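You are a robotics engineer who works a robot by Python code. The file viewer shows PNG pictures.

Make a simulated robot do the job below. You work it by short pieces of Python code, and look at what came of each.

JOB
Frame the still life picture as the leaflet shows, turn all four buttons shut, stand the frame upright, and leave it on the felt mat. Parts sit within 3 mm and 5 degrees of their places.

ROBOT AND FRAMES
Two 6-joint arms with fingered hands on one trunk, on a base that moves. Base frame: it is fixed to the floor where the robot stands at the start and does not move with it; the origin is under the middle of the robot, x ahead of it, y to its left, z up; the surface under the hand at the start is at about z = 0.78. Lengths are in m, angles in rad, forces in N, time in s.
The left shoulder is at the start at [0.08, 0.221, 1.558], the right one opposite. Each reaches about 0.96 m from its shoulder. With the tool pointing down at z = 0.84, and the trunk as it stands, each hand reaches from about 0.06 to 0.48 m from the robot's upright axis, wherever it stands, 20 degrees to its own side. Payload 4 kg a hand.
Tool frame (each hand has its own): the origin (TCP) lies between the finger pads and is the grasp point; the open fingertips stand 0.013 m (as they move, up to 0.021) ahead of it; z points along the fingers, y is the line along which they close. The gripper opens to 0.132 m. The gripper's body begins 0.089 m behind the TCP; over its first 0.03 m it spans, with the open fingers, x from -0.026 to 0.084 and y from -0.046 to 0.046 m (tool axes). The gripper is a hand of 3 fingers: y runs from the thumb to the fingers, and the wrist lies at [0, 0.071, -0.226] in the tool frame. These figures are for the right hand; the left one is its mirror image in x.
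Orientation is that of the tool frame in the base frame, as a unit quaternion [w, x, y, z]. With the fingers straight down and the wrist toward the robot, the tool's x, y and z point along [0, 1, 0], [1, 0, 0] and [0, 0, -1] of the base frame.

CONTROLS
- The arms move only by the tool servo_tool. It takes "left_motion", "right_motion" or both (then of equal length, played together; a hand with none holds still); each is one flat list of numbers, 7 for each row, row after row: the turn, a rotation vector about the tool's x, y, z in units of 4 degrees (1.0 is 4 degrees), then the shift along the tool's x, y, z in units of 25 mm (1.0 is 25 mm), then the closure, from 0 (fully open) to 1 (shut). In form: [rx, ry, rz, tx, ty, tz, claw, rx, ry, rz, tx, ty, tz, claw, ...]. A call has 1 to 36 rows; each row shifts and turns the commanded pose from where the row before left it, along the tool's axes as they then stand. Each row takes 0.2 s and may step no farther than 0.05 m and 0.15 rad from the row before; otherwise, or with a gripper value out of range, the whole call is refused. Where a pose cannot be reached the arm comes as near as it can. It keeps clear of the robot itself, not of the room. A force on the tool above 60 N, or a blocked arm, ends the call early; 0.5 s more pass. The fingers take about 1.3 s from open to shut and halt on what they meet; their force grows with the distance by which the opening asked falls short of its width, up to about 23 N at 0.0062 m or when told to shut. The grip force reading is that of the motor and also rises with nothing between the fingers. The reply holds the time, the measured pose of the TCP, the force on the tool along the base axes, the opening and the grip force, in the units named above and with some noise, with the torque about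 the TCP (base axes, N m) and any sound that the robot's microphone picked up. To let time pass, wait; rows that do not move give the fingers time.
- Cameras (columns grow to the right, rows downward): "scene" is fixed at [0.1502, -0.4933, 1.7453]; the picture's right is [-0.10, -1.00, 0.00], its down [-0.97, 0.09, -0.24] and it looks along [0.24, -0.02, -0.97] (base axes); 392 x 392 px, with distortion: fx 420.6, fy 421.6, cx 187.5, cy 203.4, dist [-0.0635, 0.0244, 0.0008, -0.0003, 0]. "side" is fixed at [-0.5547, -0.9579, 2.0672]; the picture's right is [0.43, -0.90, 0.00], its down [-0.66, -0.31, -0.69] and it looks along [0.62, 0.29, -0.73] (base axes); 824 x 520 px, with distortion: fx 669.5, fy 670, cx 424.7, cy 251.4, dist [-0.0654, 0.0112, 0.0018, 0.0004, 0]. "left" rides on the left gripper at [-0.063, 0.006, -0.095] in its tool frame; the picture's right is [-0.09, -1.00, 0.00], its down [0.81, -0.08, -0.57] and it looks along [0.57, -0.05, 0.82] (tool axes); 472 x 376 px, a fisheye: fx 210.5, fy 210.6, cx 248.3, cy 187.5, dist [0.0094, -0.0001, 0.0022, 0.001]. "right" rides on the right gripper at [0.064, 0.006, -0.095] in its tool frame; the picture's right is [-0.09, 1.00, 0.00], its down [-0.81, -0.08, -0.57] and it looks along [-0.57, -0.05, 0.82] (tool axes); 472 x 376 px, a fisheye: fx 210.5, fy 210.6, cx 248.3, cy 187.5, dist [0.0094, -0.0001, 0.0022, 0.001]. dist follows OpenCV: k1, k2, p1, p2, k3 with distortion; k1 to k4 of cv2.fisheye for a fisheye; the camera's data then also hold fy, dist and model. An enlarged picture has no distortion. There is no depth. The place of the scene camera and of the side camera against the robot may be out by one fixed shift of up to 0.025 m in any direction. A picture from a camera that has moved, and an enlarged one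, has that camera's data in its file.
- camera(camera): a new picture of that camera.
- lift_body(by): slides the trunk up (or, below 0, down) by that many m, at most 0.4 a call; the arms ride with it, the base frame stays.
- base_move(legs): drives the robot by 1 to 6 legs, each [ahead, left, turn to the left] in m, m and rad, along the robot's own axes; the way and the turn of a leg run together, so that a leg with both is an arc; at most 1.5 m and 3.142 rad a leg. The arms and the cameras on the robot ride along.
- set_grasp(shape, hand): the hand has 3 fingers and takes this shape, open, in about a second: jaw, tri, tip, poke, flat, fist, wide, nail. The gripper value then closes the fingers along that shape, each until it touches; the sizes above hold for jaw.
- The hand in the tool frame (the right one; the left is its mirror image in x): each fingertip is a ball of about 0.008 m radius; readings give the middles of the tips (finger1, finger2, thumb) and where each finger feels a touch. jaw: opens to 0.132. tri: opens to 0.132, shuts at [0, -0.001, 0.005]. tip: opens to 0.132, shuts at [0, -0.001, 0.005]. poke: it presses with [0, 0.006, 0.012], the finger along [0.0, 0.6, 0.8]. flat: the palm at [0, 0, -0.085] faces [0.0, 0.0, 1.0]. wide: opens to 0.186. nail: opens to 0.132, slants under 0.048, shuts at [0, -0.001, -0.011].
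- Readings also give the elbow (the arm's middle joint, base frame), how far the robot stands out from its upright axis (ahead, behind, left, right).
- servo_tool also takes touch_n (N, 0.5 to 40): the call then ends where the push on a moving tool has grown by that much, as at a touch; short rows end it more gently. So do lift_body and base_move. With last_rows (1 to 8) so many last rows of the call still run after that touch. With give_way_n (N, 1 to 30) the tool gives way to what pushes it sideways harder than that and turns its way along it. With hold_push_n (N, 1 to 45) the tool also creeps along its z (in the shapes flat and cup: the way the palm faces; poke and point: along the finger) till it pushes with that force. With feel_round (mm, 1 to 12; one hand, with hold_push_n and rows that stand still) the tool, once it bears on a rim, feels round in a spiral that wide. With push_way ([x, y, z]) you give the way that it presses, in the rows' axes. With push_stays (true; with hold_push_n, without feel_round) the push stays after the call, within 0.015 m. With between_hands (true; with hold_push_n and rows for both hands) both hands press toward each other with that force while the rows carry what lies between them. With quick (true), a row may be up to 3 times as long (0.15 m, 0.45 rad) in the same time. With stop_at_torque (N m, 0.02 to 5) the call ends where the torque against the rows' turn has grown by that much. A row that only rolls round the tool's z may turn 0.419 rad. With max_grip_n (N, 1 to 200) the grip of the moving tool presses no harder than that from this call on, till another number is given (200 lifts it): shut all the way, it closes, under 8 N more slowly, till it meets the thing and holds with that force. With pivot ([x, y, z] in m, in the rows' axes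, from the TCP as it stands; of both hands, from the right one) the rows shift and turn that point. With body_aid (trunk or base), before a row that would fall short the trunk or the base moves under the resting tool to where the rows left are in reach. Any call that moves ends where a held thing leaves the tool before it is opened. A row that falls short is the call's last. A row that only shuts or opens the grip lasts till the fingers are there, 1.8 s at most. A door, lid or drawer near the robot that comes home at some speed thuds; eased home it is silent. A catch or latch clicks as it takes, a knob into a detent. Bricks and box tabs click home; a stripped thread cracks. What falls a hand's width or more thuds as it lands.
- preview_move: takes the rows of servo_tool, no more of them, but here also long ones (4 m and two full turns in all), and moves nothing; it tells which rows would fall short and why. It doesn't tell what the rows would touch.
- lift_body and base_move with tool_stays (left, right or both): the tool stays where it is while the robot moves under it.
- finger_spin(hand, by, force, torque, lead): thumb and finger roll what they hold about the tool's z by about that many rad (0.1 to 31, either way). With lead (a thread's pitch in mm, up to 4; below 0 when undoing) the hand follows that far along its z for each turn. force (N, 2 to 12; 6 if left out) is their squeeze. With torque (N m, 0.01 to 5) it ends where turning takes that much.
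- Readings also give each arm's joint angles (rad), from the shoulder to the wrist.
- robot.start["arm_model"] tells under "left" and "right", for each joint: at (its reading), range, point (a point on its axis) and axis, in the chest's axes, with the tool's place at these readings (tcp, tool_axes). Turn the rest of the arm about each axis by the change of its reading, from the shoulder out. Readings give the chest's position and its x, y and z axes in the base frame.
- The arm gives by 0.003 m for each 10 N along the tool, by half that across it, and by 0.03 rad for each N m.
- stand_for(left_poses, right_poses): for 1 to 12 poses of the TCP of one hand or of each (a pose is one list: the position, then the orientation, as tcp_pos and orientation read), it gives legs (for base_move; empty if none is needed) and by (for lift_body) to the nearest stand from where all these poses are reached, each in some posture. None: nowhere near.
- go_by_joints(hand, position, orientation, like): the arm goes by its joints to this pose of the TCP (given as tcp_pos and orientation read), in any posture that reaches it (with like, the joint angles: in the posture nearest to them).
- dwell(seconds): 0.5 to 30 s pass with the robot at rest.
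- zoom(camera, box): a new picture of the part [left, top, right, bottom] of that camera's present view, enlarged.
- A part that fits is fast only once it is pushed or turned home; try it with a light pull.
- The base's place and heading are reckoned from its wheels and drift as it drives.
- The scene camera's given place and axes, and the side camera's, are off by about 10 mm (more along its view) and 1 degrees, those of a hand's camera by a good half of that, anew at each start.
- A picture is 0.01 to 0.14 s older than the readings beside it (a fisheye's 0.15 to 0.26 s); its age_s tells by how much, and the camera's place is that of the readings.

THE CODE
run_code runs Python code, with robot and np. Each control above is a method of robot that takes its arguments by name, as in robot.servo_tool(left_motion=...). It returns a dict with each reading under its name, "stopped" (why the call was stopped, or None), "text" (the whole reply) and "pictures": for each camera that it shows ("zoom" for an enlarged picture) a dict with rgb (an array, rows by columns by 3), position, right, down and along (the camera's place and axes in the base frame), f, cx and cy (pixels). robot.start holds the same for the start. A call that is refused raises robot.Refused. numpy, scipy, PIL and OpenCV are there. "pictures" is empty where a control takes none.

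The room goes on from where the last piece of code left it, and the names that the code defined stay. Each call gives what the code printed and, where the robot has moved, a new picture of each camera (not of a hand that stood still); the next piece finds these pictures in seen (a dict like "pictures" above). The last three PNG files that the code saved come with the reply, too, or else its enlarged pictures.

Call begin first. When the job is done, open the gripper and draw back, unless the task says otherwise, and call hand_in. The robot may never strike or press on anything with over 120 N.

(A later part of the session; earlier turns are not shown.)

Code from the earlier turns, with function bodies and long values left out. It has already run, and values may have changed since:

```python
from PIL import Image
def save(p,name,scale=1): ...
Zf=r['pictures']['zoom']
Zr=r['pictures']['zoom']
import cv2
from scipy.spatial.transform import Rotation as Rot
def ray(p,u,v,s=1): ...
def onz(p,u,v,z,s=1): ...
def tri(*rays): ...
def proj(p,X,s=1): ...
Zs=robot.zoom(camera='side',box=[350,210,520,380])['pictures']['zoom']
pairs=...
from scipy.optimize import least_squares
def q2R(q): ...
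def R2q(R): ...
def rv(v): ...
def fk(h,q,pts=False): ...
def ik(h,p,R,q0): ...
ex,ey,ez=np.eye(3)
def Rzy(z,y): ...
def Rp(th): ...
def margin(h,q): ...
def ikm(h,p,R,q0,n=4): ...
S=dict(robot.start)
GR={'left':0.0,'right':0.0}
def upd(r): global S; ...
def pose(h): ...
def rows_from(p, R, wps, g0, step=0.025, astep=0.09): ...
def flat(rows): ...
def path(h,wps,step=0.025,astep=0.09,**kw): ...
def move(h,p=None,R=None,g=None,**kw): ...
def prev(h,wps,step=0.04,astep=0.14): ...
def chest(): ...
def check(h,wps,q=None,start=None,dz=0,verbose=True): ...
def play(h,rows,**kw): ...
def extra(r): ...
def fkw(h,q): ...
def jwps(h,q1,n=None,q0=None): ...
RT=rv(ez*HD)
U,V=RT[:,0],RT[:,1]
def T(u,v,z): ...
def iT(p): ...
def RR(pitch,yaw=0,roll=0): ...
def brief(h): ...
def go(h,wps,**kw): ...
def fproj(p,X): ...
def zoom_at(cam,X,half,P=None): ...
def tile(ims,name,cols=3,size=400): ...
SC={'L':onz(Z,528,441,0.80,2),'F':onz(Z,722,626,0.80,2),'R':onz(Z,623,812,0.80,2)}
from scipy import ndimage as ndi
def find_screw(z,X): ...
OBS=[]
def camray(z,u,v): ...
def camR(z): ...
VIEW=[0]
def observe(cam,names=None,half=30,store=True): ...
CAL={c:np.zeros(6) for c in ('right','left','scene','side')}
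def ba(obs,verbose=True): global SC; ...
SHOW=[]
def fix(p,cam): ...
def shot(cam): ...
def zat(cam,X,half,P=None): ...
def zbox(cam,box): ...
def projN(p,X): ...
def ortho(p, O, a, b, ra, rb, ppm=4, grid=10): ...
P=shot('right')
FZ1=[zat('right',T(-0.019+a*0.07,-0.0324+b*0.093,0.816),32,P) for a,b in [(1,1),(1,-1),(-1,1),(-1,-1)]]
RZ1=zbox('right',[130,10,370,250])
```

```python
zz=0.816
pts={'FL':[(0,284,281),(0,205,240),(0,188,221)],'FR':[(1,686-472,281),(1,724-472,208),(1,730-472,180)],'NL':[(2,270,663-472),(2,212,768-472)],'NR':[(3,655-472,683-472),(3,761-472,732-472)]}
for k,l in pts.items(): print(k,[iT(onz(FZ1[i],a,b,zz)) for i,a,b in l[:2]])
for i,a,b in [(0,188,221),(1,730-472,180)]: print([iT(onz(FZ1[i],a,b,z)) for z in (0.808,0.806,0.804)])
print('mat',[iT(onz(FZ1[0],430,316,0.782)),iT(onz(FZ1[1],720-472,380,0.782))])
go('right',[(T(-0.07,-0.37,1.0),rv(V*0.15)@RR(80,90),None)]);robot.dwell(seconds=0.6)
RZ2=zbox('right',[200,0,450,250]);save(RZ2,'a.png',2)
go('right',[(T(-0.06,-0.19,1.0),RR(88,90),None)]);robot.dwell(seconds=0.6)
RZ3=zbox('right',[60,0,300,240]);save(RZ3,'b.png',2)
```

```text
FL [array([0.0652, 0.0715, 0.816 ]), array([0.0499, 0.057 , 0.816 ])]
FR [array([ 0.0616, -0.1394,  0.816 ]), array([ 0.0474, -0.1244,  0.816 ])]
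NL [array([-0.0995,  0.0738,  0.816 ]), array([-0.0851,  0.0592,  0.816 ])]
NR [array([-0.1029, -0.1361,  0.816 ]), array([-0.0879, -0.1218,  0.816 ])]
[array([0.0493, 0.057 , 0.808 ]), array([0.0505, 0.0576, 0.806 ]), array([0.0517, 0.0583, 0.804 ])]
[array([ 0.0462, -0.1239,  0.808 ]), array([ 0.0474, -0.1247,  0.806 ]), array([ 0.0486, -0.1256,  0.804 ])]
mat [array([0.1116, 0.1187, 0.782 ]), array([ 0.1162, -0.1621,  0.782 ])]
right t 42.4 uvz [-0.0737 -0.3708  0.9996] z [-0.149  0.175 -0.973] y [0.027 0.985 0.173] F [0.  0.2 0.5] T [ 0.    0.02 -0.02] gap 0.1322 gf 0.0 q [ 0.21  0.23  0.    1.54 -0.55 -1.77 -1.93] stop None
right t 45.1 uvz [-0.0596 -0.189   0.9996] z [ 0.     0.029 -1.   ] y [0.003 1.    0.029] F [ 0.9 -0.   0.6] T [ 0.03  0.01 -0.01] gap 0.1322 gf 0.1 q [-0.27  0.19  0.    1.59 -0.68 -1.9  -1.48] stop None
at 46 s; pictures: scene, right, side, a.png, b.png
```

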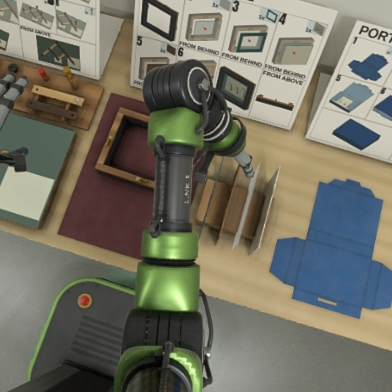

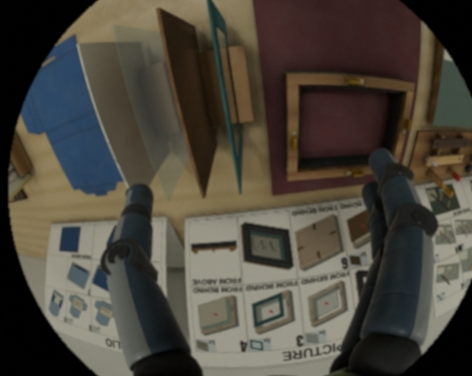

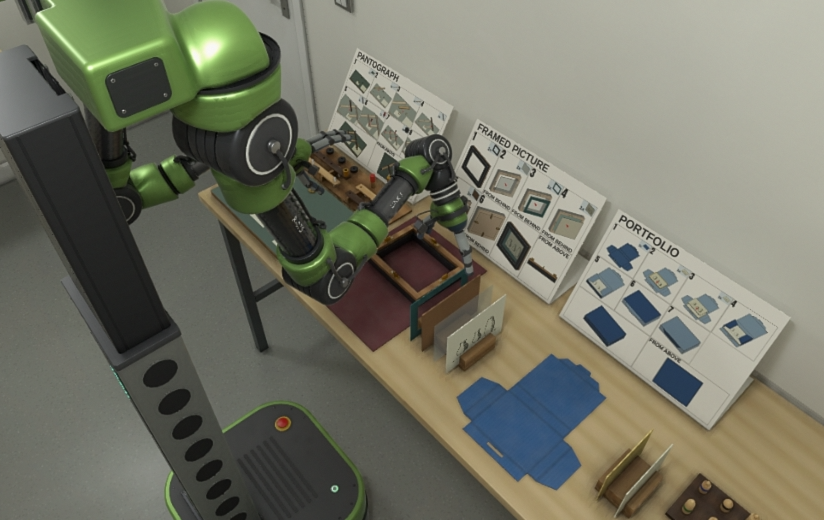

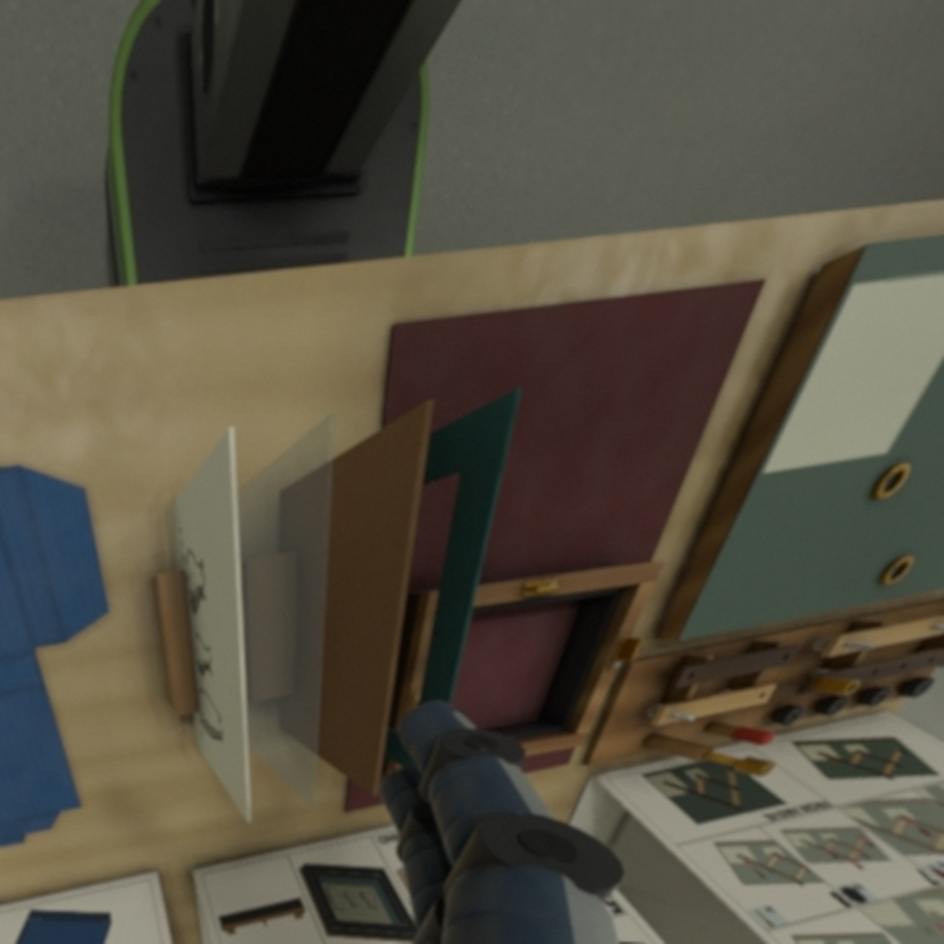

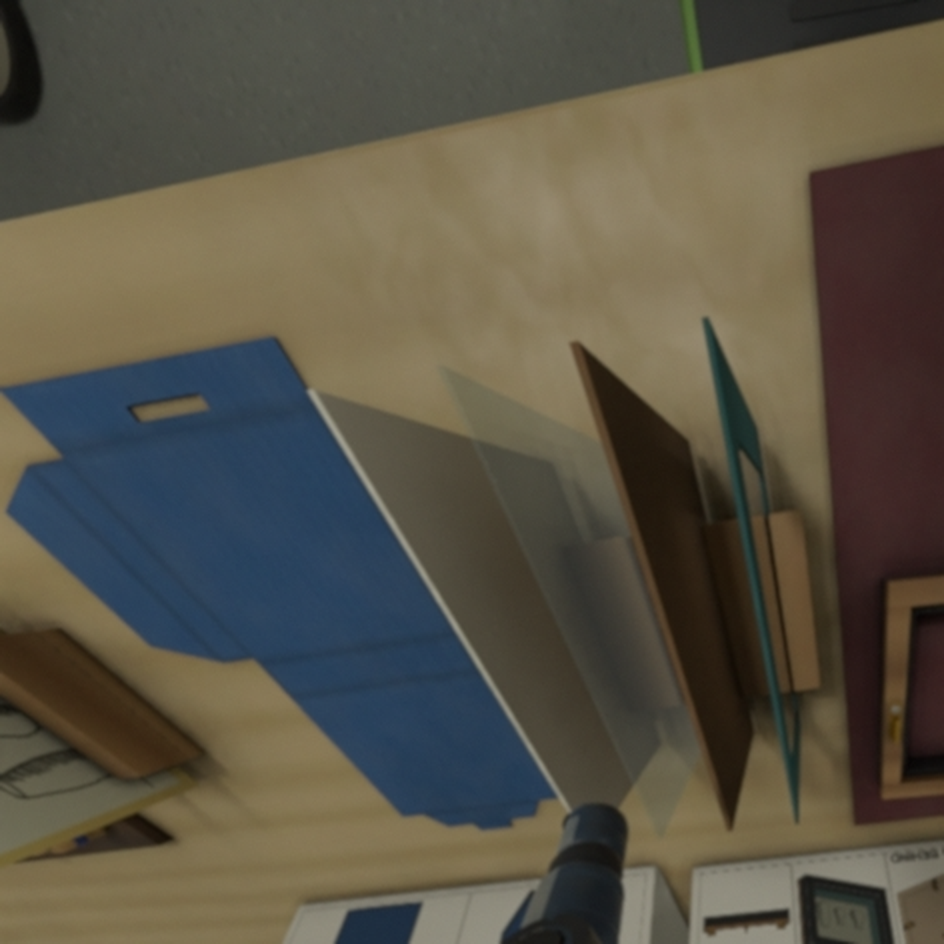

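```python
D={'teal near top':[(701,193),(519,389),(707,318)],'teal far top':[(644,785),None,(797,823)],
'br near top':[(532,221),(431,401),(576,343)],'br far top':[(553,795),(377,797),(730,830)],
'gl near top':[(363,254),(332,416),(442,367)],'gl far top':[(459,802),(314,803),(661,836)],
'pic near top':[(190,277),(232,428),(311,390)],'pic far top':[(367,816),(249,821),None],
'teal near bot':[(582,265),None,None],'br near bot':[(487,279),(280,492),(689,441)],'pic near bot':[(305,306),(173,497),(554,463)],
'matNR':[None,(392,325),(811,173)],'matFR':[None,(345,810),(855,823)]}
PT={}
for k,l in D.items():
    rs=[ray(z,*a,2) for z,a in zip((RZ1,RZ2,RZ3),l) if a]
    if len(rs)>1:
        x,e=tri(*rs);PT[k]=x;print(k,iT(x),e)
PT['FLo']=T(0.0652,0.0715,0.816);PT['NLo']=T(-0.0995,0.0738,0.816);PT['NRo']=T(-0.1029,-0.1361,0.816);PT['FRo']=T(0.0616,-0.1394,0.816)
PT.update(SC)
sc_obs=[(Zr,k,a,2.5) for k,(a,b) in pairs.items() if k in PT]+[(Zf,'FLo',(262,144),2.5),(Zf,'NLo',(59,640),2.5),(Zf,'NRo',(752,872),2.5),(Zf,'FRo',(931,358),2.5),(Zf,'F',(586,266),2.5),(Zf,'N',(408,726),2.5),(Zf,'R',(818,597),2.5),(Zf,'L',(183,389),2.5)]
sd_obs=[(Zs,k,b,1) for k,(a,b) in pairs.items() if k in PT]+[(Zs,'FLo',(347,41),1),(Zs,'NLo',(200,124),1),(Zs,'NRo',(358,274),1),(Zs,'F',(419,105),1),(Zs,'N',(282,188),1),(Zs,'R',(427,214),1),(Zs,'matNR',(224,430),1),(Zs,'matFR',(570,186),1)]
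def calfix(cam,obs):
    def f(c):
        CAL[cam]=c;res=[]
        for z,k,a,s in obs:
            o,d=ray(fix(z,cam),*a,s);res.append(np.cross(PT[k]-o,d)/0.0006)
        return np.r_[np.concatenate(res),c[:3]/0.03,c[3:]/0.03]
    s=least_squares(f,np.zeros(6),loss='soft_l1',f_scale=2);e=f(s.x)[:-6].reshape(-1,3)
    print(cam,s.x,[(o[1],round(np.linalg.norm(x)*0.6,1)) for o,x in zip(obs,e)])
calfix('scene',sc_obs);calfix('side',sd_obs)
for k,(a,b) in pairs.items():
    x,e=tri(ray(fix(Zr,'scene'),*a,2.5),ray(fix(Zs,'side'),*b));print(k,iT(x),e)
```

```text
teal near top [-0.1817 -0.2091  0.9223] [0.0008, 0.0003, 0.001]
teal far top [-0.0025 -0.2054  0.9243] [0.0003, 0.0003]
br near top [-0.1807 -0.2472  0.9228] [0.0007, 0.0002, 0.0008]
br far top [-0.0017 -0.2434  0.9247] [0.0004, 0.0011, 0.0009]
gl near top [-0.1795 -0.2872  0.9225] [0.0011, 0.0004, 0.0012]
gl far top [-0.0032 -0.2831  0.9237] [0.0006, 0.0009, 0.0007]
pic near top [-0.179  -0.3274  0.9234] [0.0005, 0.0002, 0.0007]
pic far top [ 0.0002 -0.3238  0.9232] [0.0002, 0.0002]
br near bot [-0.1799 -0.247   0.7862] [0.0012, 0.0001, 0.0012]
pic near bot [-0.1798 -0.3263  0.7917] [0.0024, 0.0037, 0.0017]
matNR [-0.2634 -0.1672  0.7762] [0.0008, 0.0008]
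matFR [ 0.1178 -0.1588  0.7785] [0.0002, 0.0002]
scene [ 0.0098  0.0054 -0.0083 -0.0122  0.0049 -0.0009] [('teal far top', np.float64(0.5)), ('teal near top', np.float64(0.5)), ('br far top', np.float64(0.7)), ('br near top', np.float64(0.6)), ('br near bot', np.float64(0.5)), ('gl far top', np.float64(1.1)), ('gl near top', np.float64(0.6)), ('pic far top', np.float64(0.4)), ('pic near top', np.float64(0.3)), ('pic near bot', np.float64(0.7)), ('FLo', np.float64(0.5)), ('NLo', np.float64(0.5)), ('NRo', np.float64(0.9)), ('FRo', np.float64(0.9)), ('F', np.float64(0.1)), ('N', np.float64(0.7)), ('R', np.float64(0.3)), ('L', np.float64(0.4))]
side [ 0.0114  0.0087 -0.0085  0.0083  0.0025 -0.0112] [('teal far top', np.float64(0.8)), ('teal near top', np.float64(1.2)), ('br far top', np.float64(0.7)), ('br near top', np.float64(0.8)), ('br near bot', np.float64(0.9)), ('gl far top', np.float64(1.0)), ('gl near top', np.float64(1.0)), ('pic far top', np.float64(0.2)), ('pic near top', np.float64(0.9)), ('pic near bot', np.float64(3.1)), ('FLo', np.float64(1.8)), ('NLo', np.float64(0.7)), ('NRo', np.float64(3.1)), ('F', np.float64(0.8)), ('N', np.float64(0.6)), ('R', np.float64(1.1)), ('matNR', np.float64(1.6)), ('matFR', np.float64(0.7))]
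teal far top [-0.0027 -0.2057  0.9235] [0.0001, 0.0001]
teal near top [-0.1817 -0.2087  0.9238] [0.0003, 0.0003]
teal near bot [-0.1816 -0.2073  0.7901] [0.0004, 0.0004]
br far top [-0.0023 -0.2436  0.9243] [0.0, 0.0]
br near top [-0.1806 -0.2472  0.924 ] [0.0002, 0.0002]
br near bot [-0.1803 -0.2474  0.7883] [0.0004, 0.0004]
gl far top [-0.0015 -0.283   0.9216] [0.0003, 0.0003]
gl near top [-0.1805 -0.2871  0.9238] [0.0002, 0.0002]
gl near bot [-0.1794 -0.2881  0.7884] [0.0011, 0.0011]
pic far top [-0.0001 -0.3237  0.9233] [0.0002, 0.0002]
pic near top [-0.1793 -0.327   0.9237] [0.0003, 0.0003]
pic near bot [-0.1784 -0.3275  0.7872] [0.0003, 0.0003]
at 46 s; pictures: none, as the robot has not moved
```

```python
go('right',[(T(-0.091,-0.285,0.99),RR(90,91.3),0.86)]);upd(robot.dwell(seconds=1.0));brief('right');print(S['right_fingertips'])
z=zat('side',pose('right')[0]+ez*0.02,70);save(z,'a.png')
z=zbox('right',[130,110,400,376]);save(z,'b.png',2)
go('left',[(T(-0.10,0.05,0.99),RR(45,-25),None)]);robot.dwell(seconds=0.6)
```

```text
right t 47.3 uvz [-0.0914 -0.2884  0.9909] z [-0.002 -0.    -1.   ] y [-0.023  1.    -0.   ] F [-0.1 -0.3  0.5] T [0.02 0.01 0.02] gap 0.051 gf 0.1 q [-0.07  0.05  0.    1.72 -0.71 -1.75 -1.66] stop None
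right t 48.6 uvz [-0.0914 -0.288   0.9908] z [-0.002 -0.002 -1.   ] y [-0.023  1.    -0.002] F [-0.4 -0.1 -0.4] T [-0.01 -0.03 -0.01] gap 0.0197 gf 0.1 q [-0.07  0.06  0.    1.72 -0.71 -1.75 -1.66] stop None
[[0.0118, 0.0147, 0.0036], [-0.0121, 0.0151, 0.0042], [-0.0002, -0.016, 0.0032]]
left t 50.2 uvz [-0.1     0.053   0.9901] z [ 0.639 -0.296 -0.71 ] y [ 0.643 -0.3    0.704] F [-0.1 -0.1 -0.1] T [0.03 0.   0.02] gap 0.1318 gf 0.0 q [-0.33 -0.19  0.    1.92  0.   -1.65 -0.1 ] stop None
at 51 s; pictures: scene, right, left, side, a.png, b.png
```

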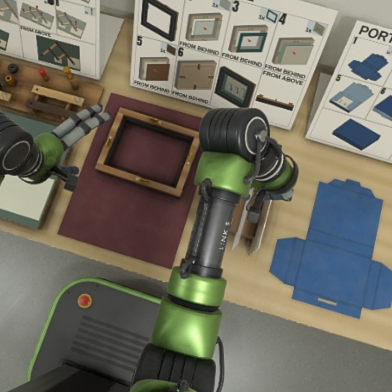

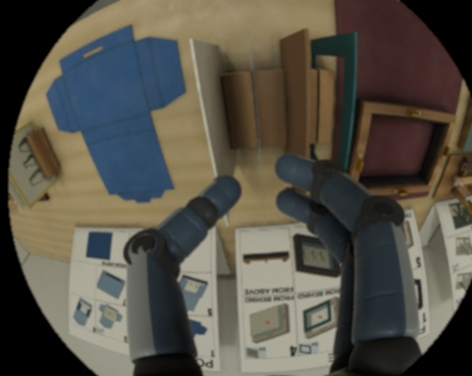

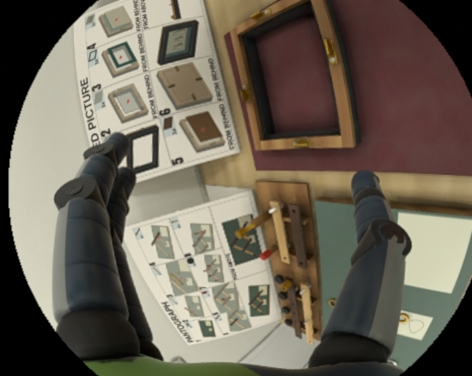

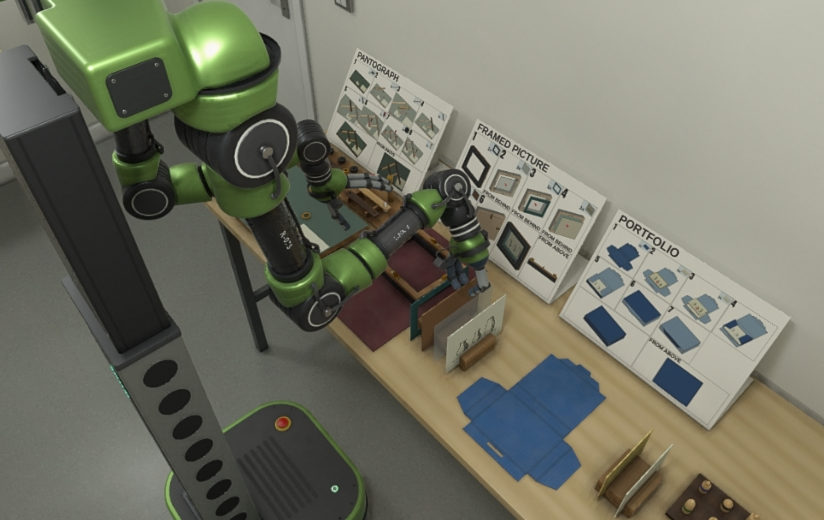

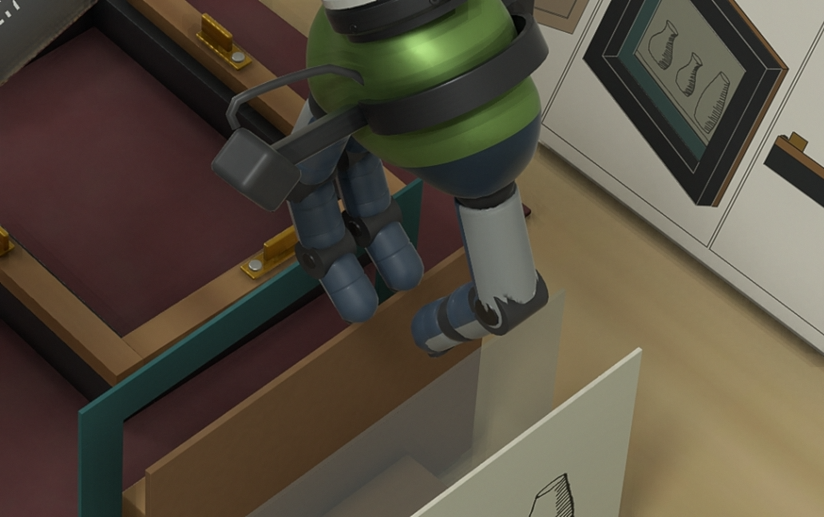

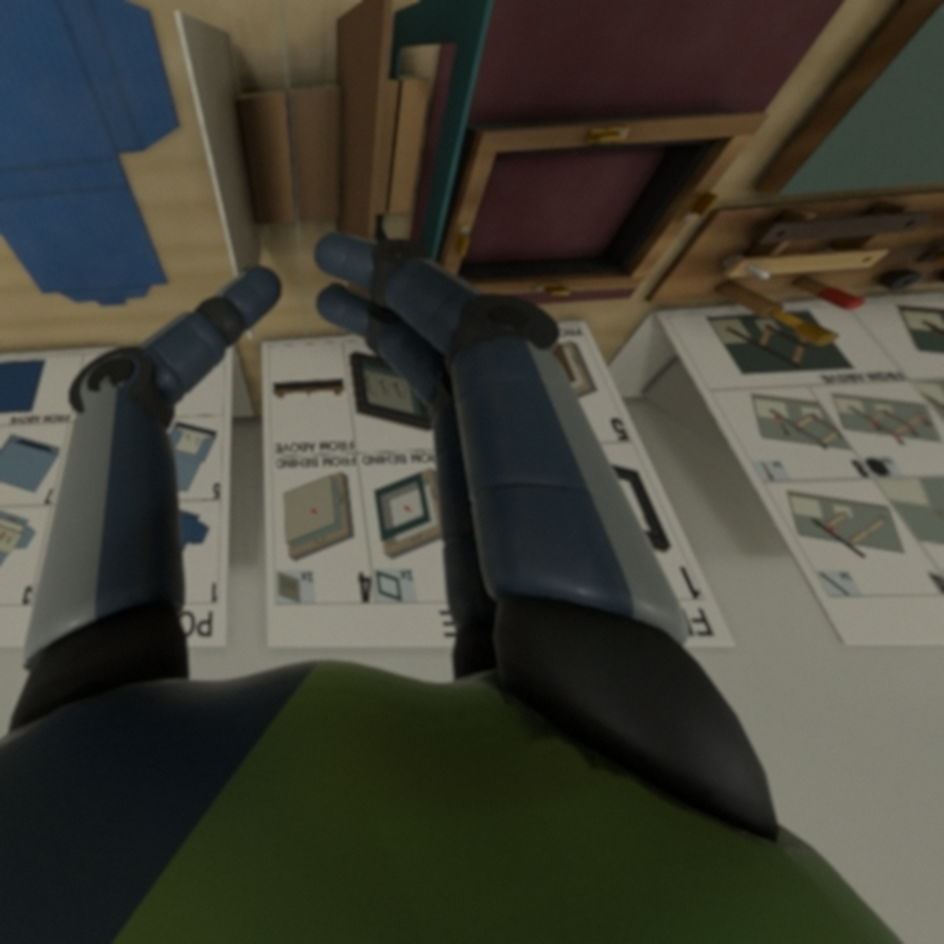

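```python
P=shot('right');p,R=pose('right')
im1=ortho(P,p,R[:,1],-R[:,2],(-0.08,0.08),(-0.02,0.09),ppm=5) if False else None
def projN(p,X):
    d=X-p['position']; x,y,z=d@p['right'],d@p['down'],d@p['along']
    if p.get('model')=='fisheye':
        r=np.hypot(x,y);th=np.arctan2(r,z);k=p['dist'];td=th*(1+k[0]*th**2+k[1]*th**4+k[2]*th**6+k[3]*th**8)
        return p['cx']+p['f']*td*x/r,p['cy']+p['fy']*td*y/r
    return p['cx']+p['f']*x/z, p['cy']+p['f']*y/z
im1=ortho(P,p,R[:,1],-R[:,2],(-0.08,0.0),(-0.03,0.09),ppm=6)
im2=ortho(P,p+R[:,0]*0.012,R[:,1],-R[:,2],(0.0,0.08),(-0.03,0.09),ppm=6)
Image.fromarray(np.hstack([im1,im2])).save('a.png')
for t in S['right_fingertips']: print(fproj(P,p+R@np.array(t)))
SHOW=[]
observe('left')
for p_,R_ in [(T(-0.06,0.0,0.93),RR(60,-35)),(T(-0.03,0.0,0.92),RR(65,-75)),(T(-0.03,0.02,0.90),RR(80,-100)),(T(-0.02,0.02,0.94),rv(V*-0.4)@RR(80,-80)),(T(-0.05,0.0,0.92),RR(55,0))]:
    if not check('left',[(p_,R_,None)],verbose=False)[0]: print('skip');continue
    print('would',iT(p_))
```

```text
[288.3927 171.4609]
[288.0828 203.6575]
[226.1171 195.0313]
would [-0.06  0.    0.93]
would [-0.03  0.    0.92]
would [-0.03  0.02  0.9 ]
would [-0.02  0.02  0.94]
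would [-0.05 -0.    0.92]
at 51 s; pictures: a.png
```

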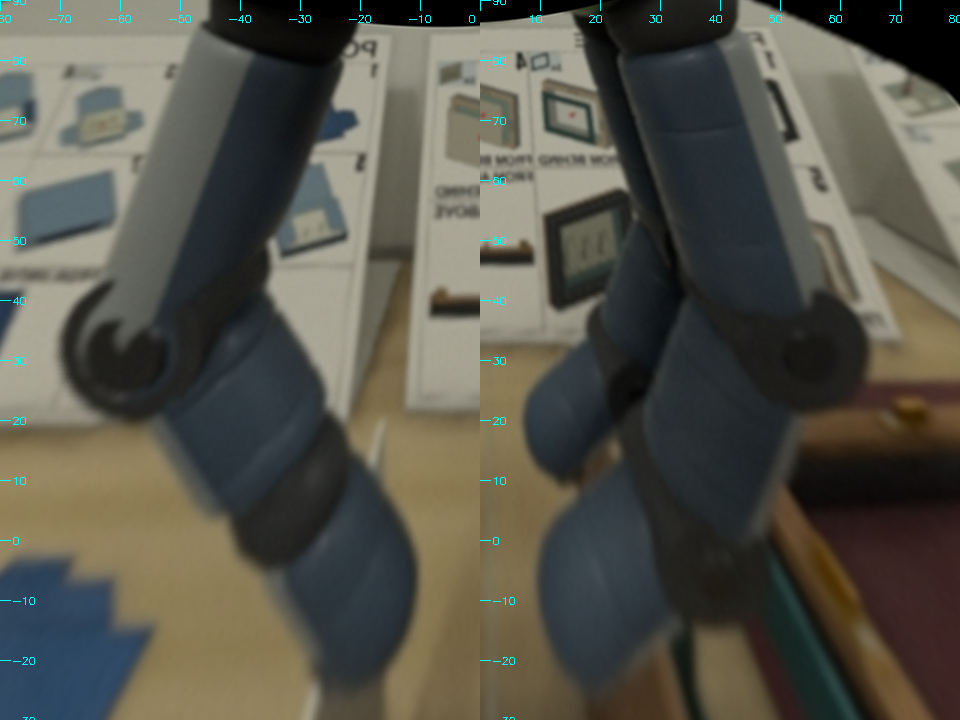

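```python
SHOW=[]
for p_,R_ in [(T(-0.06,0.02,0.94),RR(60,-35)),(T(-0.03,0.01,0.92),RR(65,-75)),(T(-0.03,0.02,0.91),RR(80,-100)),(T(-0.02,0.03,0.95),rv(V*-0.4)@RR(80,-80)),(T(-0.04,0.03,0.93),rv(V*0.15)@RR(60,-80))]:
    if not check('left',[(p_,R_,None)],verbose=False)[0]: print('skip');continue
    go('left',[(p_,R_,None)]); robot.dwell(seconds=0.6); observe('left')
tile(SHOW,'a.png',cols=5,size=200)
ba(OBS)
```

```text
left t 52.1 uvz [-0.0595  0.0184  0.9407] z [ 0.408 -0.29  -0.866] y [ 0.708 -0.498  0.501] F [-0.9 -0.2  1.2] T [-0.03  0.01  0.01] gap 0.1318 gf 0.0 q [-0.36  0.1   0.    1.54 -0.04 -1.8  -0.26] stop None
left t 54.8 uvz [-0.029   0.0083  0.9198] z [ 0.11  -0.408 -0.906] y [ 0.235 -0.875  0.423] F [ 0.  -0.8 -0.2] T [-0.01 -0.03 -0.02] gap 0.1318 gf 0.0 q [-0.34  0.28  0.    1.24 -0.22 -1.67 -0.98] stop None
left t 57.0 uvz [-0.0318  0.0198  0.9093] z [-0.033 -0.172 -0.984] y [-0.166 -0.97   0.176] F [-0.6  0.6 -0.2] T [-0.01  0.03  0.04] gap 0.1318 gf 0.1 q [-0.43  0.35  0.    1.12 -0.5  -1.61 -1.3 ] stop None
left t 59.4 uvz [-0.0205  0.0294  0.9529] z [ 0.416 -0.172 -0.893] y [ 0.085 -0.97   0.227] F [-0.4  0.8 -0.5] T [ 0.04 -0.04  0.01] gap 0.1318 gf 0.1 q [-0.48  0.14  0.    1.48 -0.59 -1.6  -0.84] stop None
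left t 61.8 uvz [-0.0403  0.0311  0.9268] z [-0.044 -0.492 -0.869] y [ 0.227 -0.853  0.471] F [-0.8  0.3  0.6] T [-0.01 -0.02 -0.01] gap 0.1318 gf 0.0 q [-0.24  0.31  0.    1.21 -0.13 -1.73 -1.18] stop None
F [ 0.0555 -0.0334  0.8209] [0.0004 0.0003 0.0006]
L [-0.0177  0.0648  0.8209] [0.0003 0.0002 0.0007]
N [-0.0933 -0.0314  0.8201] [0.0002 0.0002 0.0007]
R [-0.0205 -0.1294  0.8212] [0.0002 0.0005 0.0007]
left [ 0.0054  0.003   0.0049  0.0001 -0.0131 -0.0074] [0.0008 0.0006 0.0005 0.0025 0.003  0.0017]
right [-0.0049 -0.0086  0.001  -0.0219 -0.0059  0.0024] [0.0006 0.0005 0.0003 0.0023 0.0022 0.0017]
res mm [1.27 0.47 0.56 0.48 0.21 0.19 0.38 1.03 1.16 1.15 0.78 0.76 0.31 0.6  0.73 0.75 0.72 0.6  0.75 0.52 0.74 0.47 0.71 0.79 0.42 0.15 0.43 0.48 0.66 0.53 0.35
 0.45 0.39 0.85 0.27 0.42 0.5  0.52 0.61 1.28 0.52 0.64 0.46 0.43 0.79 1.09 0.78 0.99 0.44 0.47 0.94 0.25 0.25 0.26 0.17 0.67 0.51 0.44 1.32 1.27 1.67 1.51]
at 62 s; pictures: scene, left, side, a.png
```

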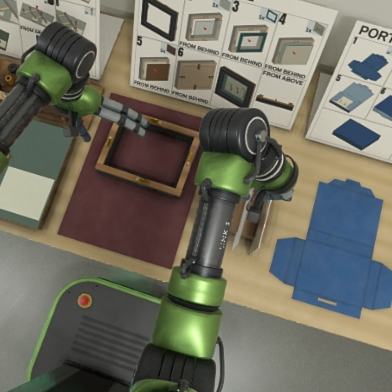

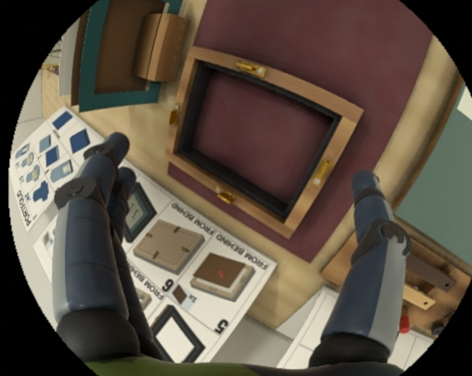

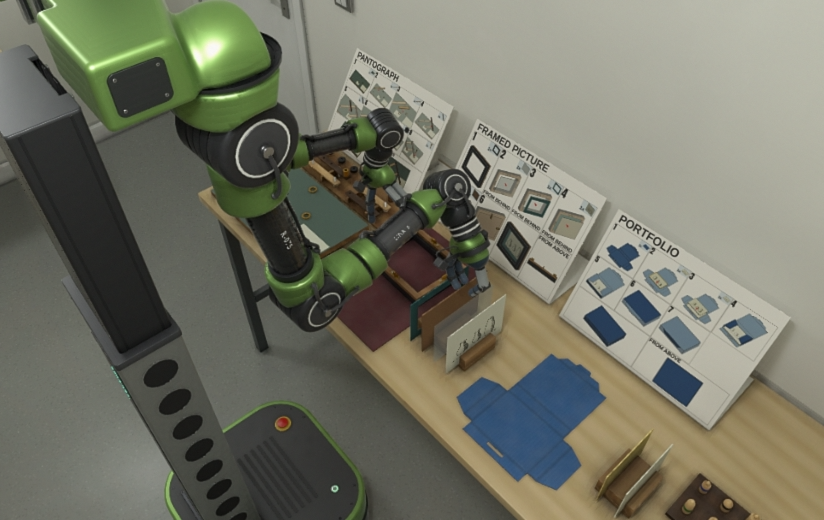

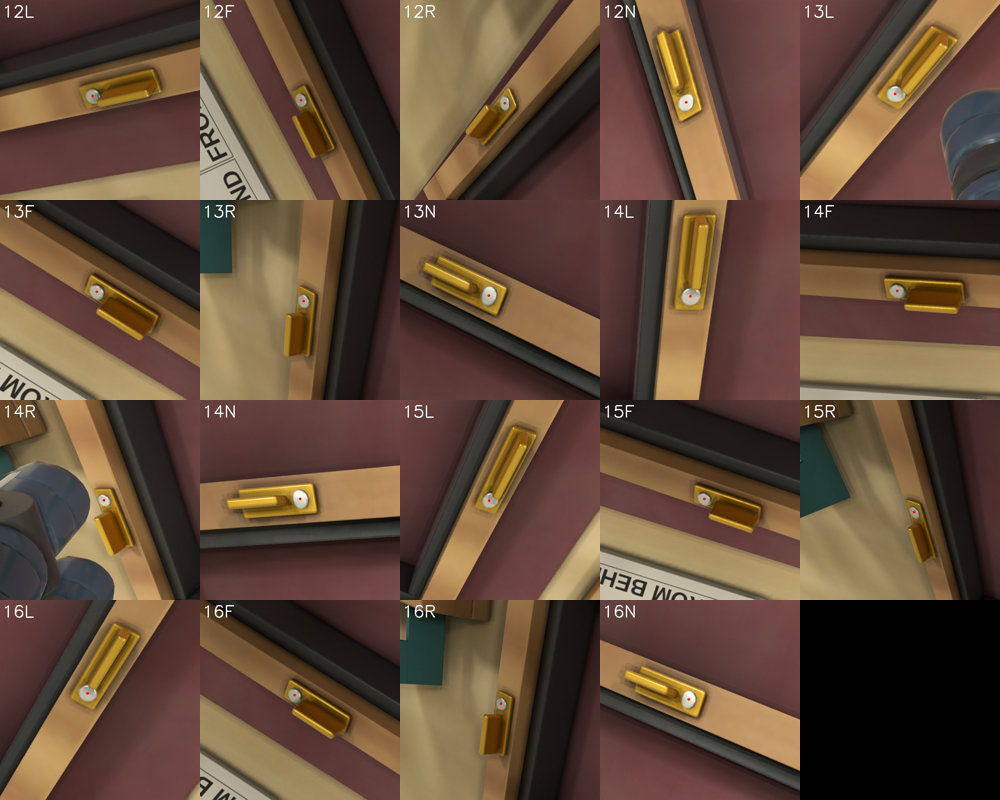

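```python
FC=T(-0.019,-0.0324,0); FYAW=-0.8
def frame_axes():
    R=RT@rv(ez*np.radians(FYAW)); return R
def Fr(a,b,z): return FC+frame_axes()@np.array([a,b,z])
def iFr(p): return frame_axes().T@(np.array(p)-FC)
def RF(pitch,yaw=0,roll=0): return RR(pitch,yaw+FYAW,roll)
def still(h,n=2,g=None,**kw):
    g=GR[h] if g is None else g
    return play(h,[[0,0,0,0,0,0,g]]*n,**kw)
def meas(h,n=3):
    ps=[];Rs=[]
    for i in range(n):
        upd(robot.dwell(seconds=0.5));p,R=pose(h);ps.append(p);Rs.append(R)
    p=np.mean(ps,0);R=Rot.from_matrix(np.array(Rs)).mean().as_matrix()
    S[h+'_tcp_pos']=list(p);S[h+'_orientation']=R2q(R)
    return p,R
def precise(h,p,R,tol=0.0005,n=3,**kw):
    for i in range(n):
        p0,R0=meas(h,1)
        e=np.linalg.norm(p-p0);a=np.linalg.norm(Rot.from_matrix(R0.T@R).as_rotvec())
        if e<tol and a<0.004: break
        path(h,[(p,R,None)],**kw)
    meas(h,1);brief(h)
go('left',[(T(-0.05,0.16,0.98),RR(55,-70),None)])
Rpick=RR(90,91.3)
go('right',[(T(-0.111,-0.2851,0.945),Rpick,0.90)])
precise('right',T(-0.111,-0.2851,0.938),Rpick)
print(S['right_fingertips'])
z=zbox('right',[170,60,340,260]);save(z,'a.png',2)
z=zat('side',pose('right')[0],50);save(z,'b.png')
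```

```text
left t 64.1 uvz [-0.0493  0.1598  0.9814] z [ 0.195 -0.536 -0.821] y [ 0.279 -0.772  0.571] F [-0.4  0.5  0.2] T [-0.   -0.02  0.02] gap 0.1318 gf 0.0 q [ 0.06  0.11  0.    1.63 -0.09 -1.75 -1.31] stop None
right t 65.1 uvz [-0.1095 -0.2854  0.9456] z [ 0.004  0.001 -1.   ] y [-0.021  1.     0.001] F [ 0.1 -0.3 -0.2] T [-0.   -0.02  0.01] gap 0.0136 gf 0.1 q [-0.08  0.    0.    1.65 -0.7  -1.66 -1.57] stop None
right t 68.7 uvz [-0.1097 -0.2828  0.9401] z [ 0.002  0.    -1.   ] y [-0.032  0.999  0.   ] F [-0.4 -0.7  0.4] T [-0.   -0.02 -0.03] gap 0.0136 gf 0.0 q [-0.08 -0.    0.    1.63 -0.7  -1.65 -1.57] stop None
[[0.0122, 0.0151, 0.0055], [-0.0118, 0.0149, 0.0042], [0.0001, -0.0146, 0.004]]
at 69 s; pictures: scene, right, left, side, a.png, b.png
```

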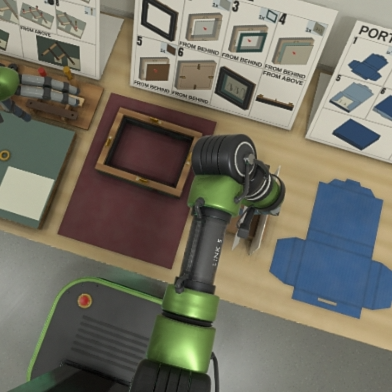

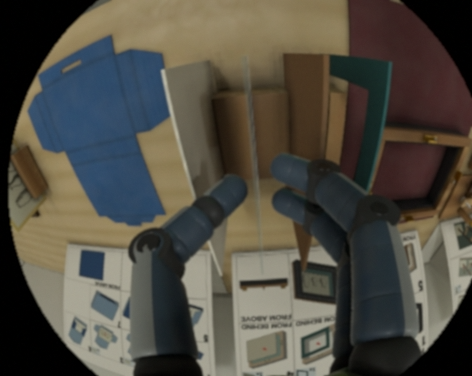

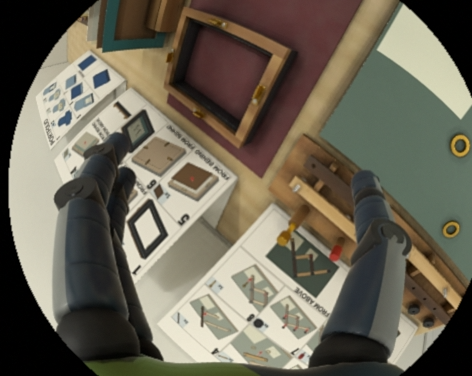

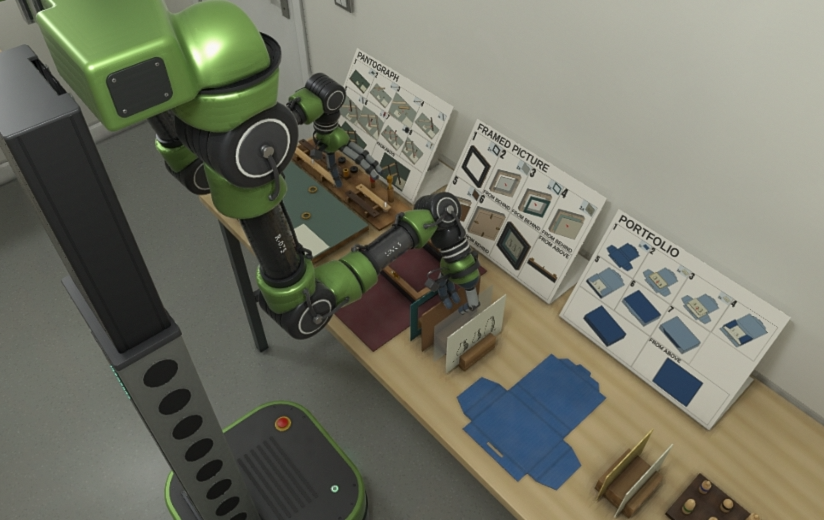

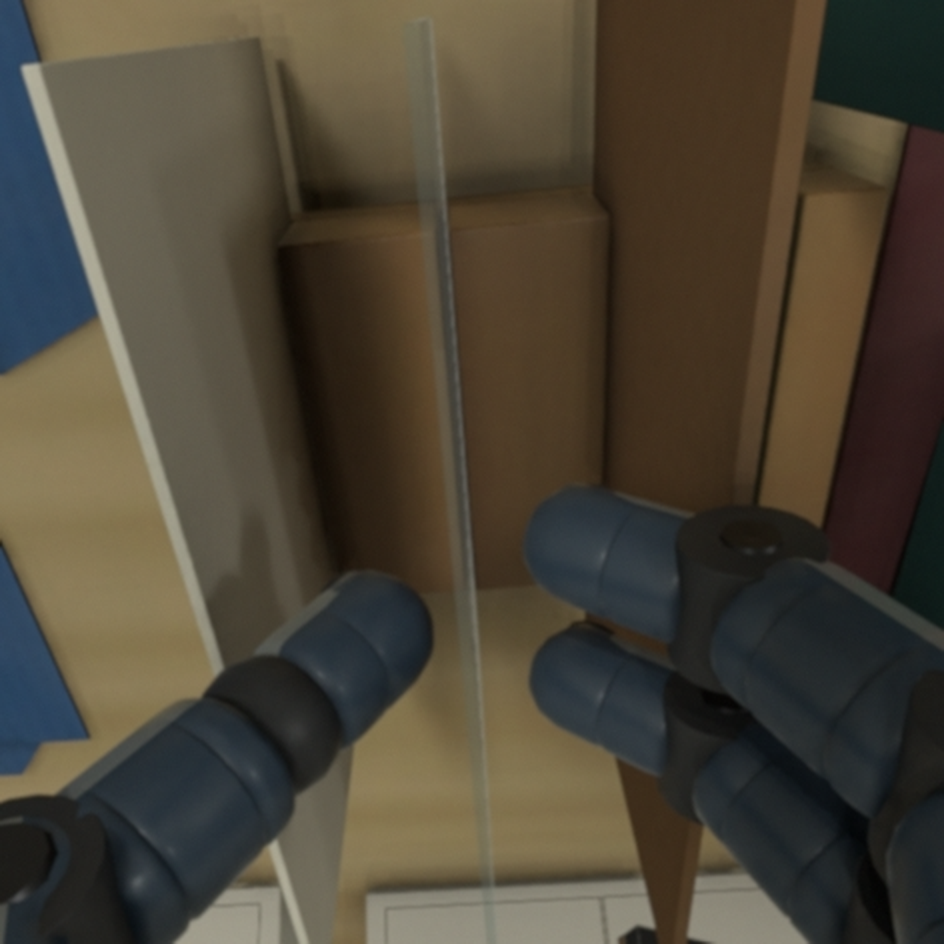

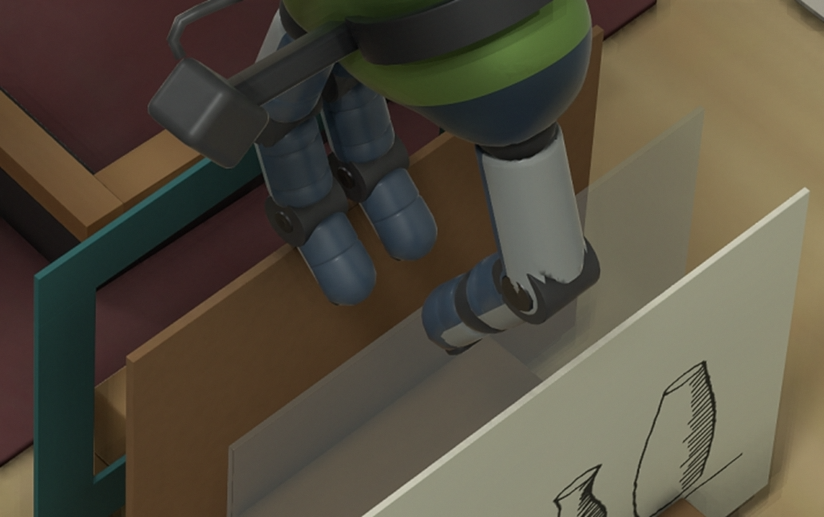

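```python
def rel(h,d,g=None,w=None,n=1,hold=0,**kw):
    p,R=pose(h); g=GR[h] if g is None else g
    w=np.zeros(3) if w is None else R.T@np.array(w)
    rows=[list(w/n/np.radians(4))+list(R.T@np.array(d)/n/0.025)+[g]]*n+[[0]*6+[g]]*hold
    return play(h,rows,**kw)
for i in range(3): upd(robot.dwell(seconds=0.5));print(iT(pose('right')[0]))
for i in range(2): still('right',1);print('zero',iT(pose('right')[0]))
for d in [-0.001,-0.001,-0.001,-0.001,0.001,0.001]:
    rel('right',V*d);a=iT(pose('right')[0]);upd(robot.dwell(seconds=0.5));print(d,a,iT(pose('right')[0]),(RT.T@pose('right')[1][:,1]).round(3))
```

```text
[-0.1098 -0.2828  0.9402]
[-0.1098 -0.2828  0.9402]
[-0.1097 -0.2828  0.9402]
zero [-0.1098 -0.2828  0.9402]
zero [-0.1097 -0.2828  0.9402]
-0.001 [-0.1123 -0.2857  0.939 ] [-0.1124 -0.2859  0.939 ] [-0.032  0.999  0.   ]
-0.001 [-0.1122 -0.2857  0.9387] [-0.1122 -0.2858  0.9387] [-0.032  0.999  0.   ]
-0.001 [-0.1122 -0.2872  0.9389] [-0.112  -0.2872  0.939 ] [-0.032  0.999  0.   ]
-0.001 [-0.1121 -0.2873  0.9388] [-0.111  -0.2877  0.938 ] [-0.032  0.999  0.   ]
0.001 [-0.1118 -0.2871  0.9395] [-0.112  -0.287   0.9395] [-0.032  0.999  0.   ]
0.001 [-0.1102 -0.2868  0.9391] [-0.1103 -0.2867  0.9389] [-0.032  0.999  0.   ]
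at 77 s; pictures: scene, side
```

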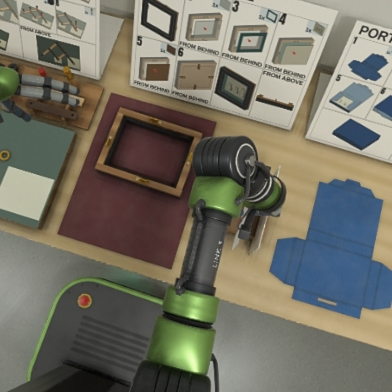

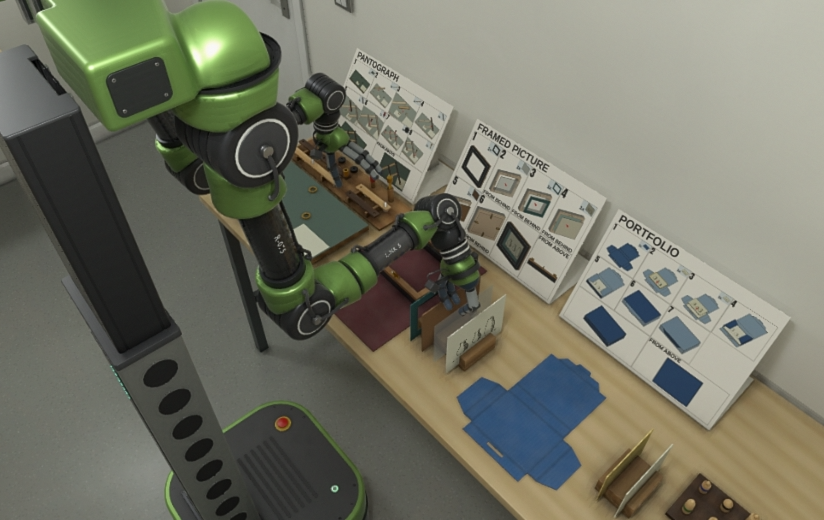

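```python
def precise(h,p,R=None,tol=0.0007,n=6,gain=0.6,atol=0.008,w=np.ones(3),**kw):
    for i in range(n+1):
        p0,R0=meas(h,1)
        e=p-p0; a=np.zeros(3) if R is None else Rot.from_matrix(R@R0.T).as_rotvec()
        if (np.linalg.norm((RT.T@e)*w)<tol and np.linalg.norm(a)<atol) or i==n: break
        g_=1.0 if np.linalg.norm(e)>0.004 else gain
        k=max(1,int(np.ceil(max(np.linalg.norm(e)/0.01,np.linalg.norm(a)/0.05))))
        r=rel(h,e*g_,w=a*(1.0 if np.linalg.norm(a)>0.02 else gain),n=k,**kw)
        if r['stopped']: break
    brief(h)
move('right',T(-0.111,-0.2853,0.915),step=0.005,touch_n=2.0);brief('right')
precise('right',T(-0.111,-0.2853,0.915),None,w=np.array([.4,1,.6]),touch_n=2.0)
z=zbox('right',[170,60,340,260]);save(z,'a.png',2)
z=zat('side',pose('right')[0],50);save(z,'b.png')
```

```text
right t 78.1 uvz [-0.1125 -0.2842  0.9165] z [ 0.002  0.    -1.   ] y [-0.032  0.999  0.   ] F [ 0.1 -1.8  1.3] T [0.05 0.01 0.02] gap 0.0136 gf 0.1 q [-0.08  0.    0.    1.56 -0.7  -1.59 -1.53] stop None
right t 81.0 uvz [-0.1095 -0.2854  0.9146] z [ 0.003  0.003 -1.   ] y [-0.032  0.999  0.003] F [ 0.  -0.9 -1.1] T [0.01 0.   0.01] gap 0.0135 gf 0.0 q [-0.08  0.    0.    1.56 -0.7  -1.59 -1.52] stop None
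at 81 s; pictures: scene, right, side, a.png, b.png
```

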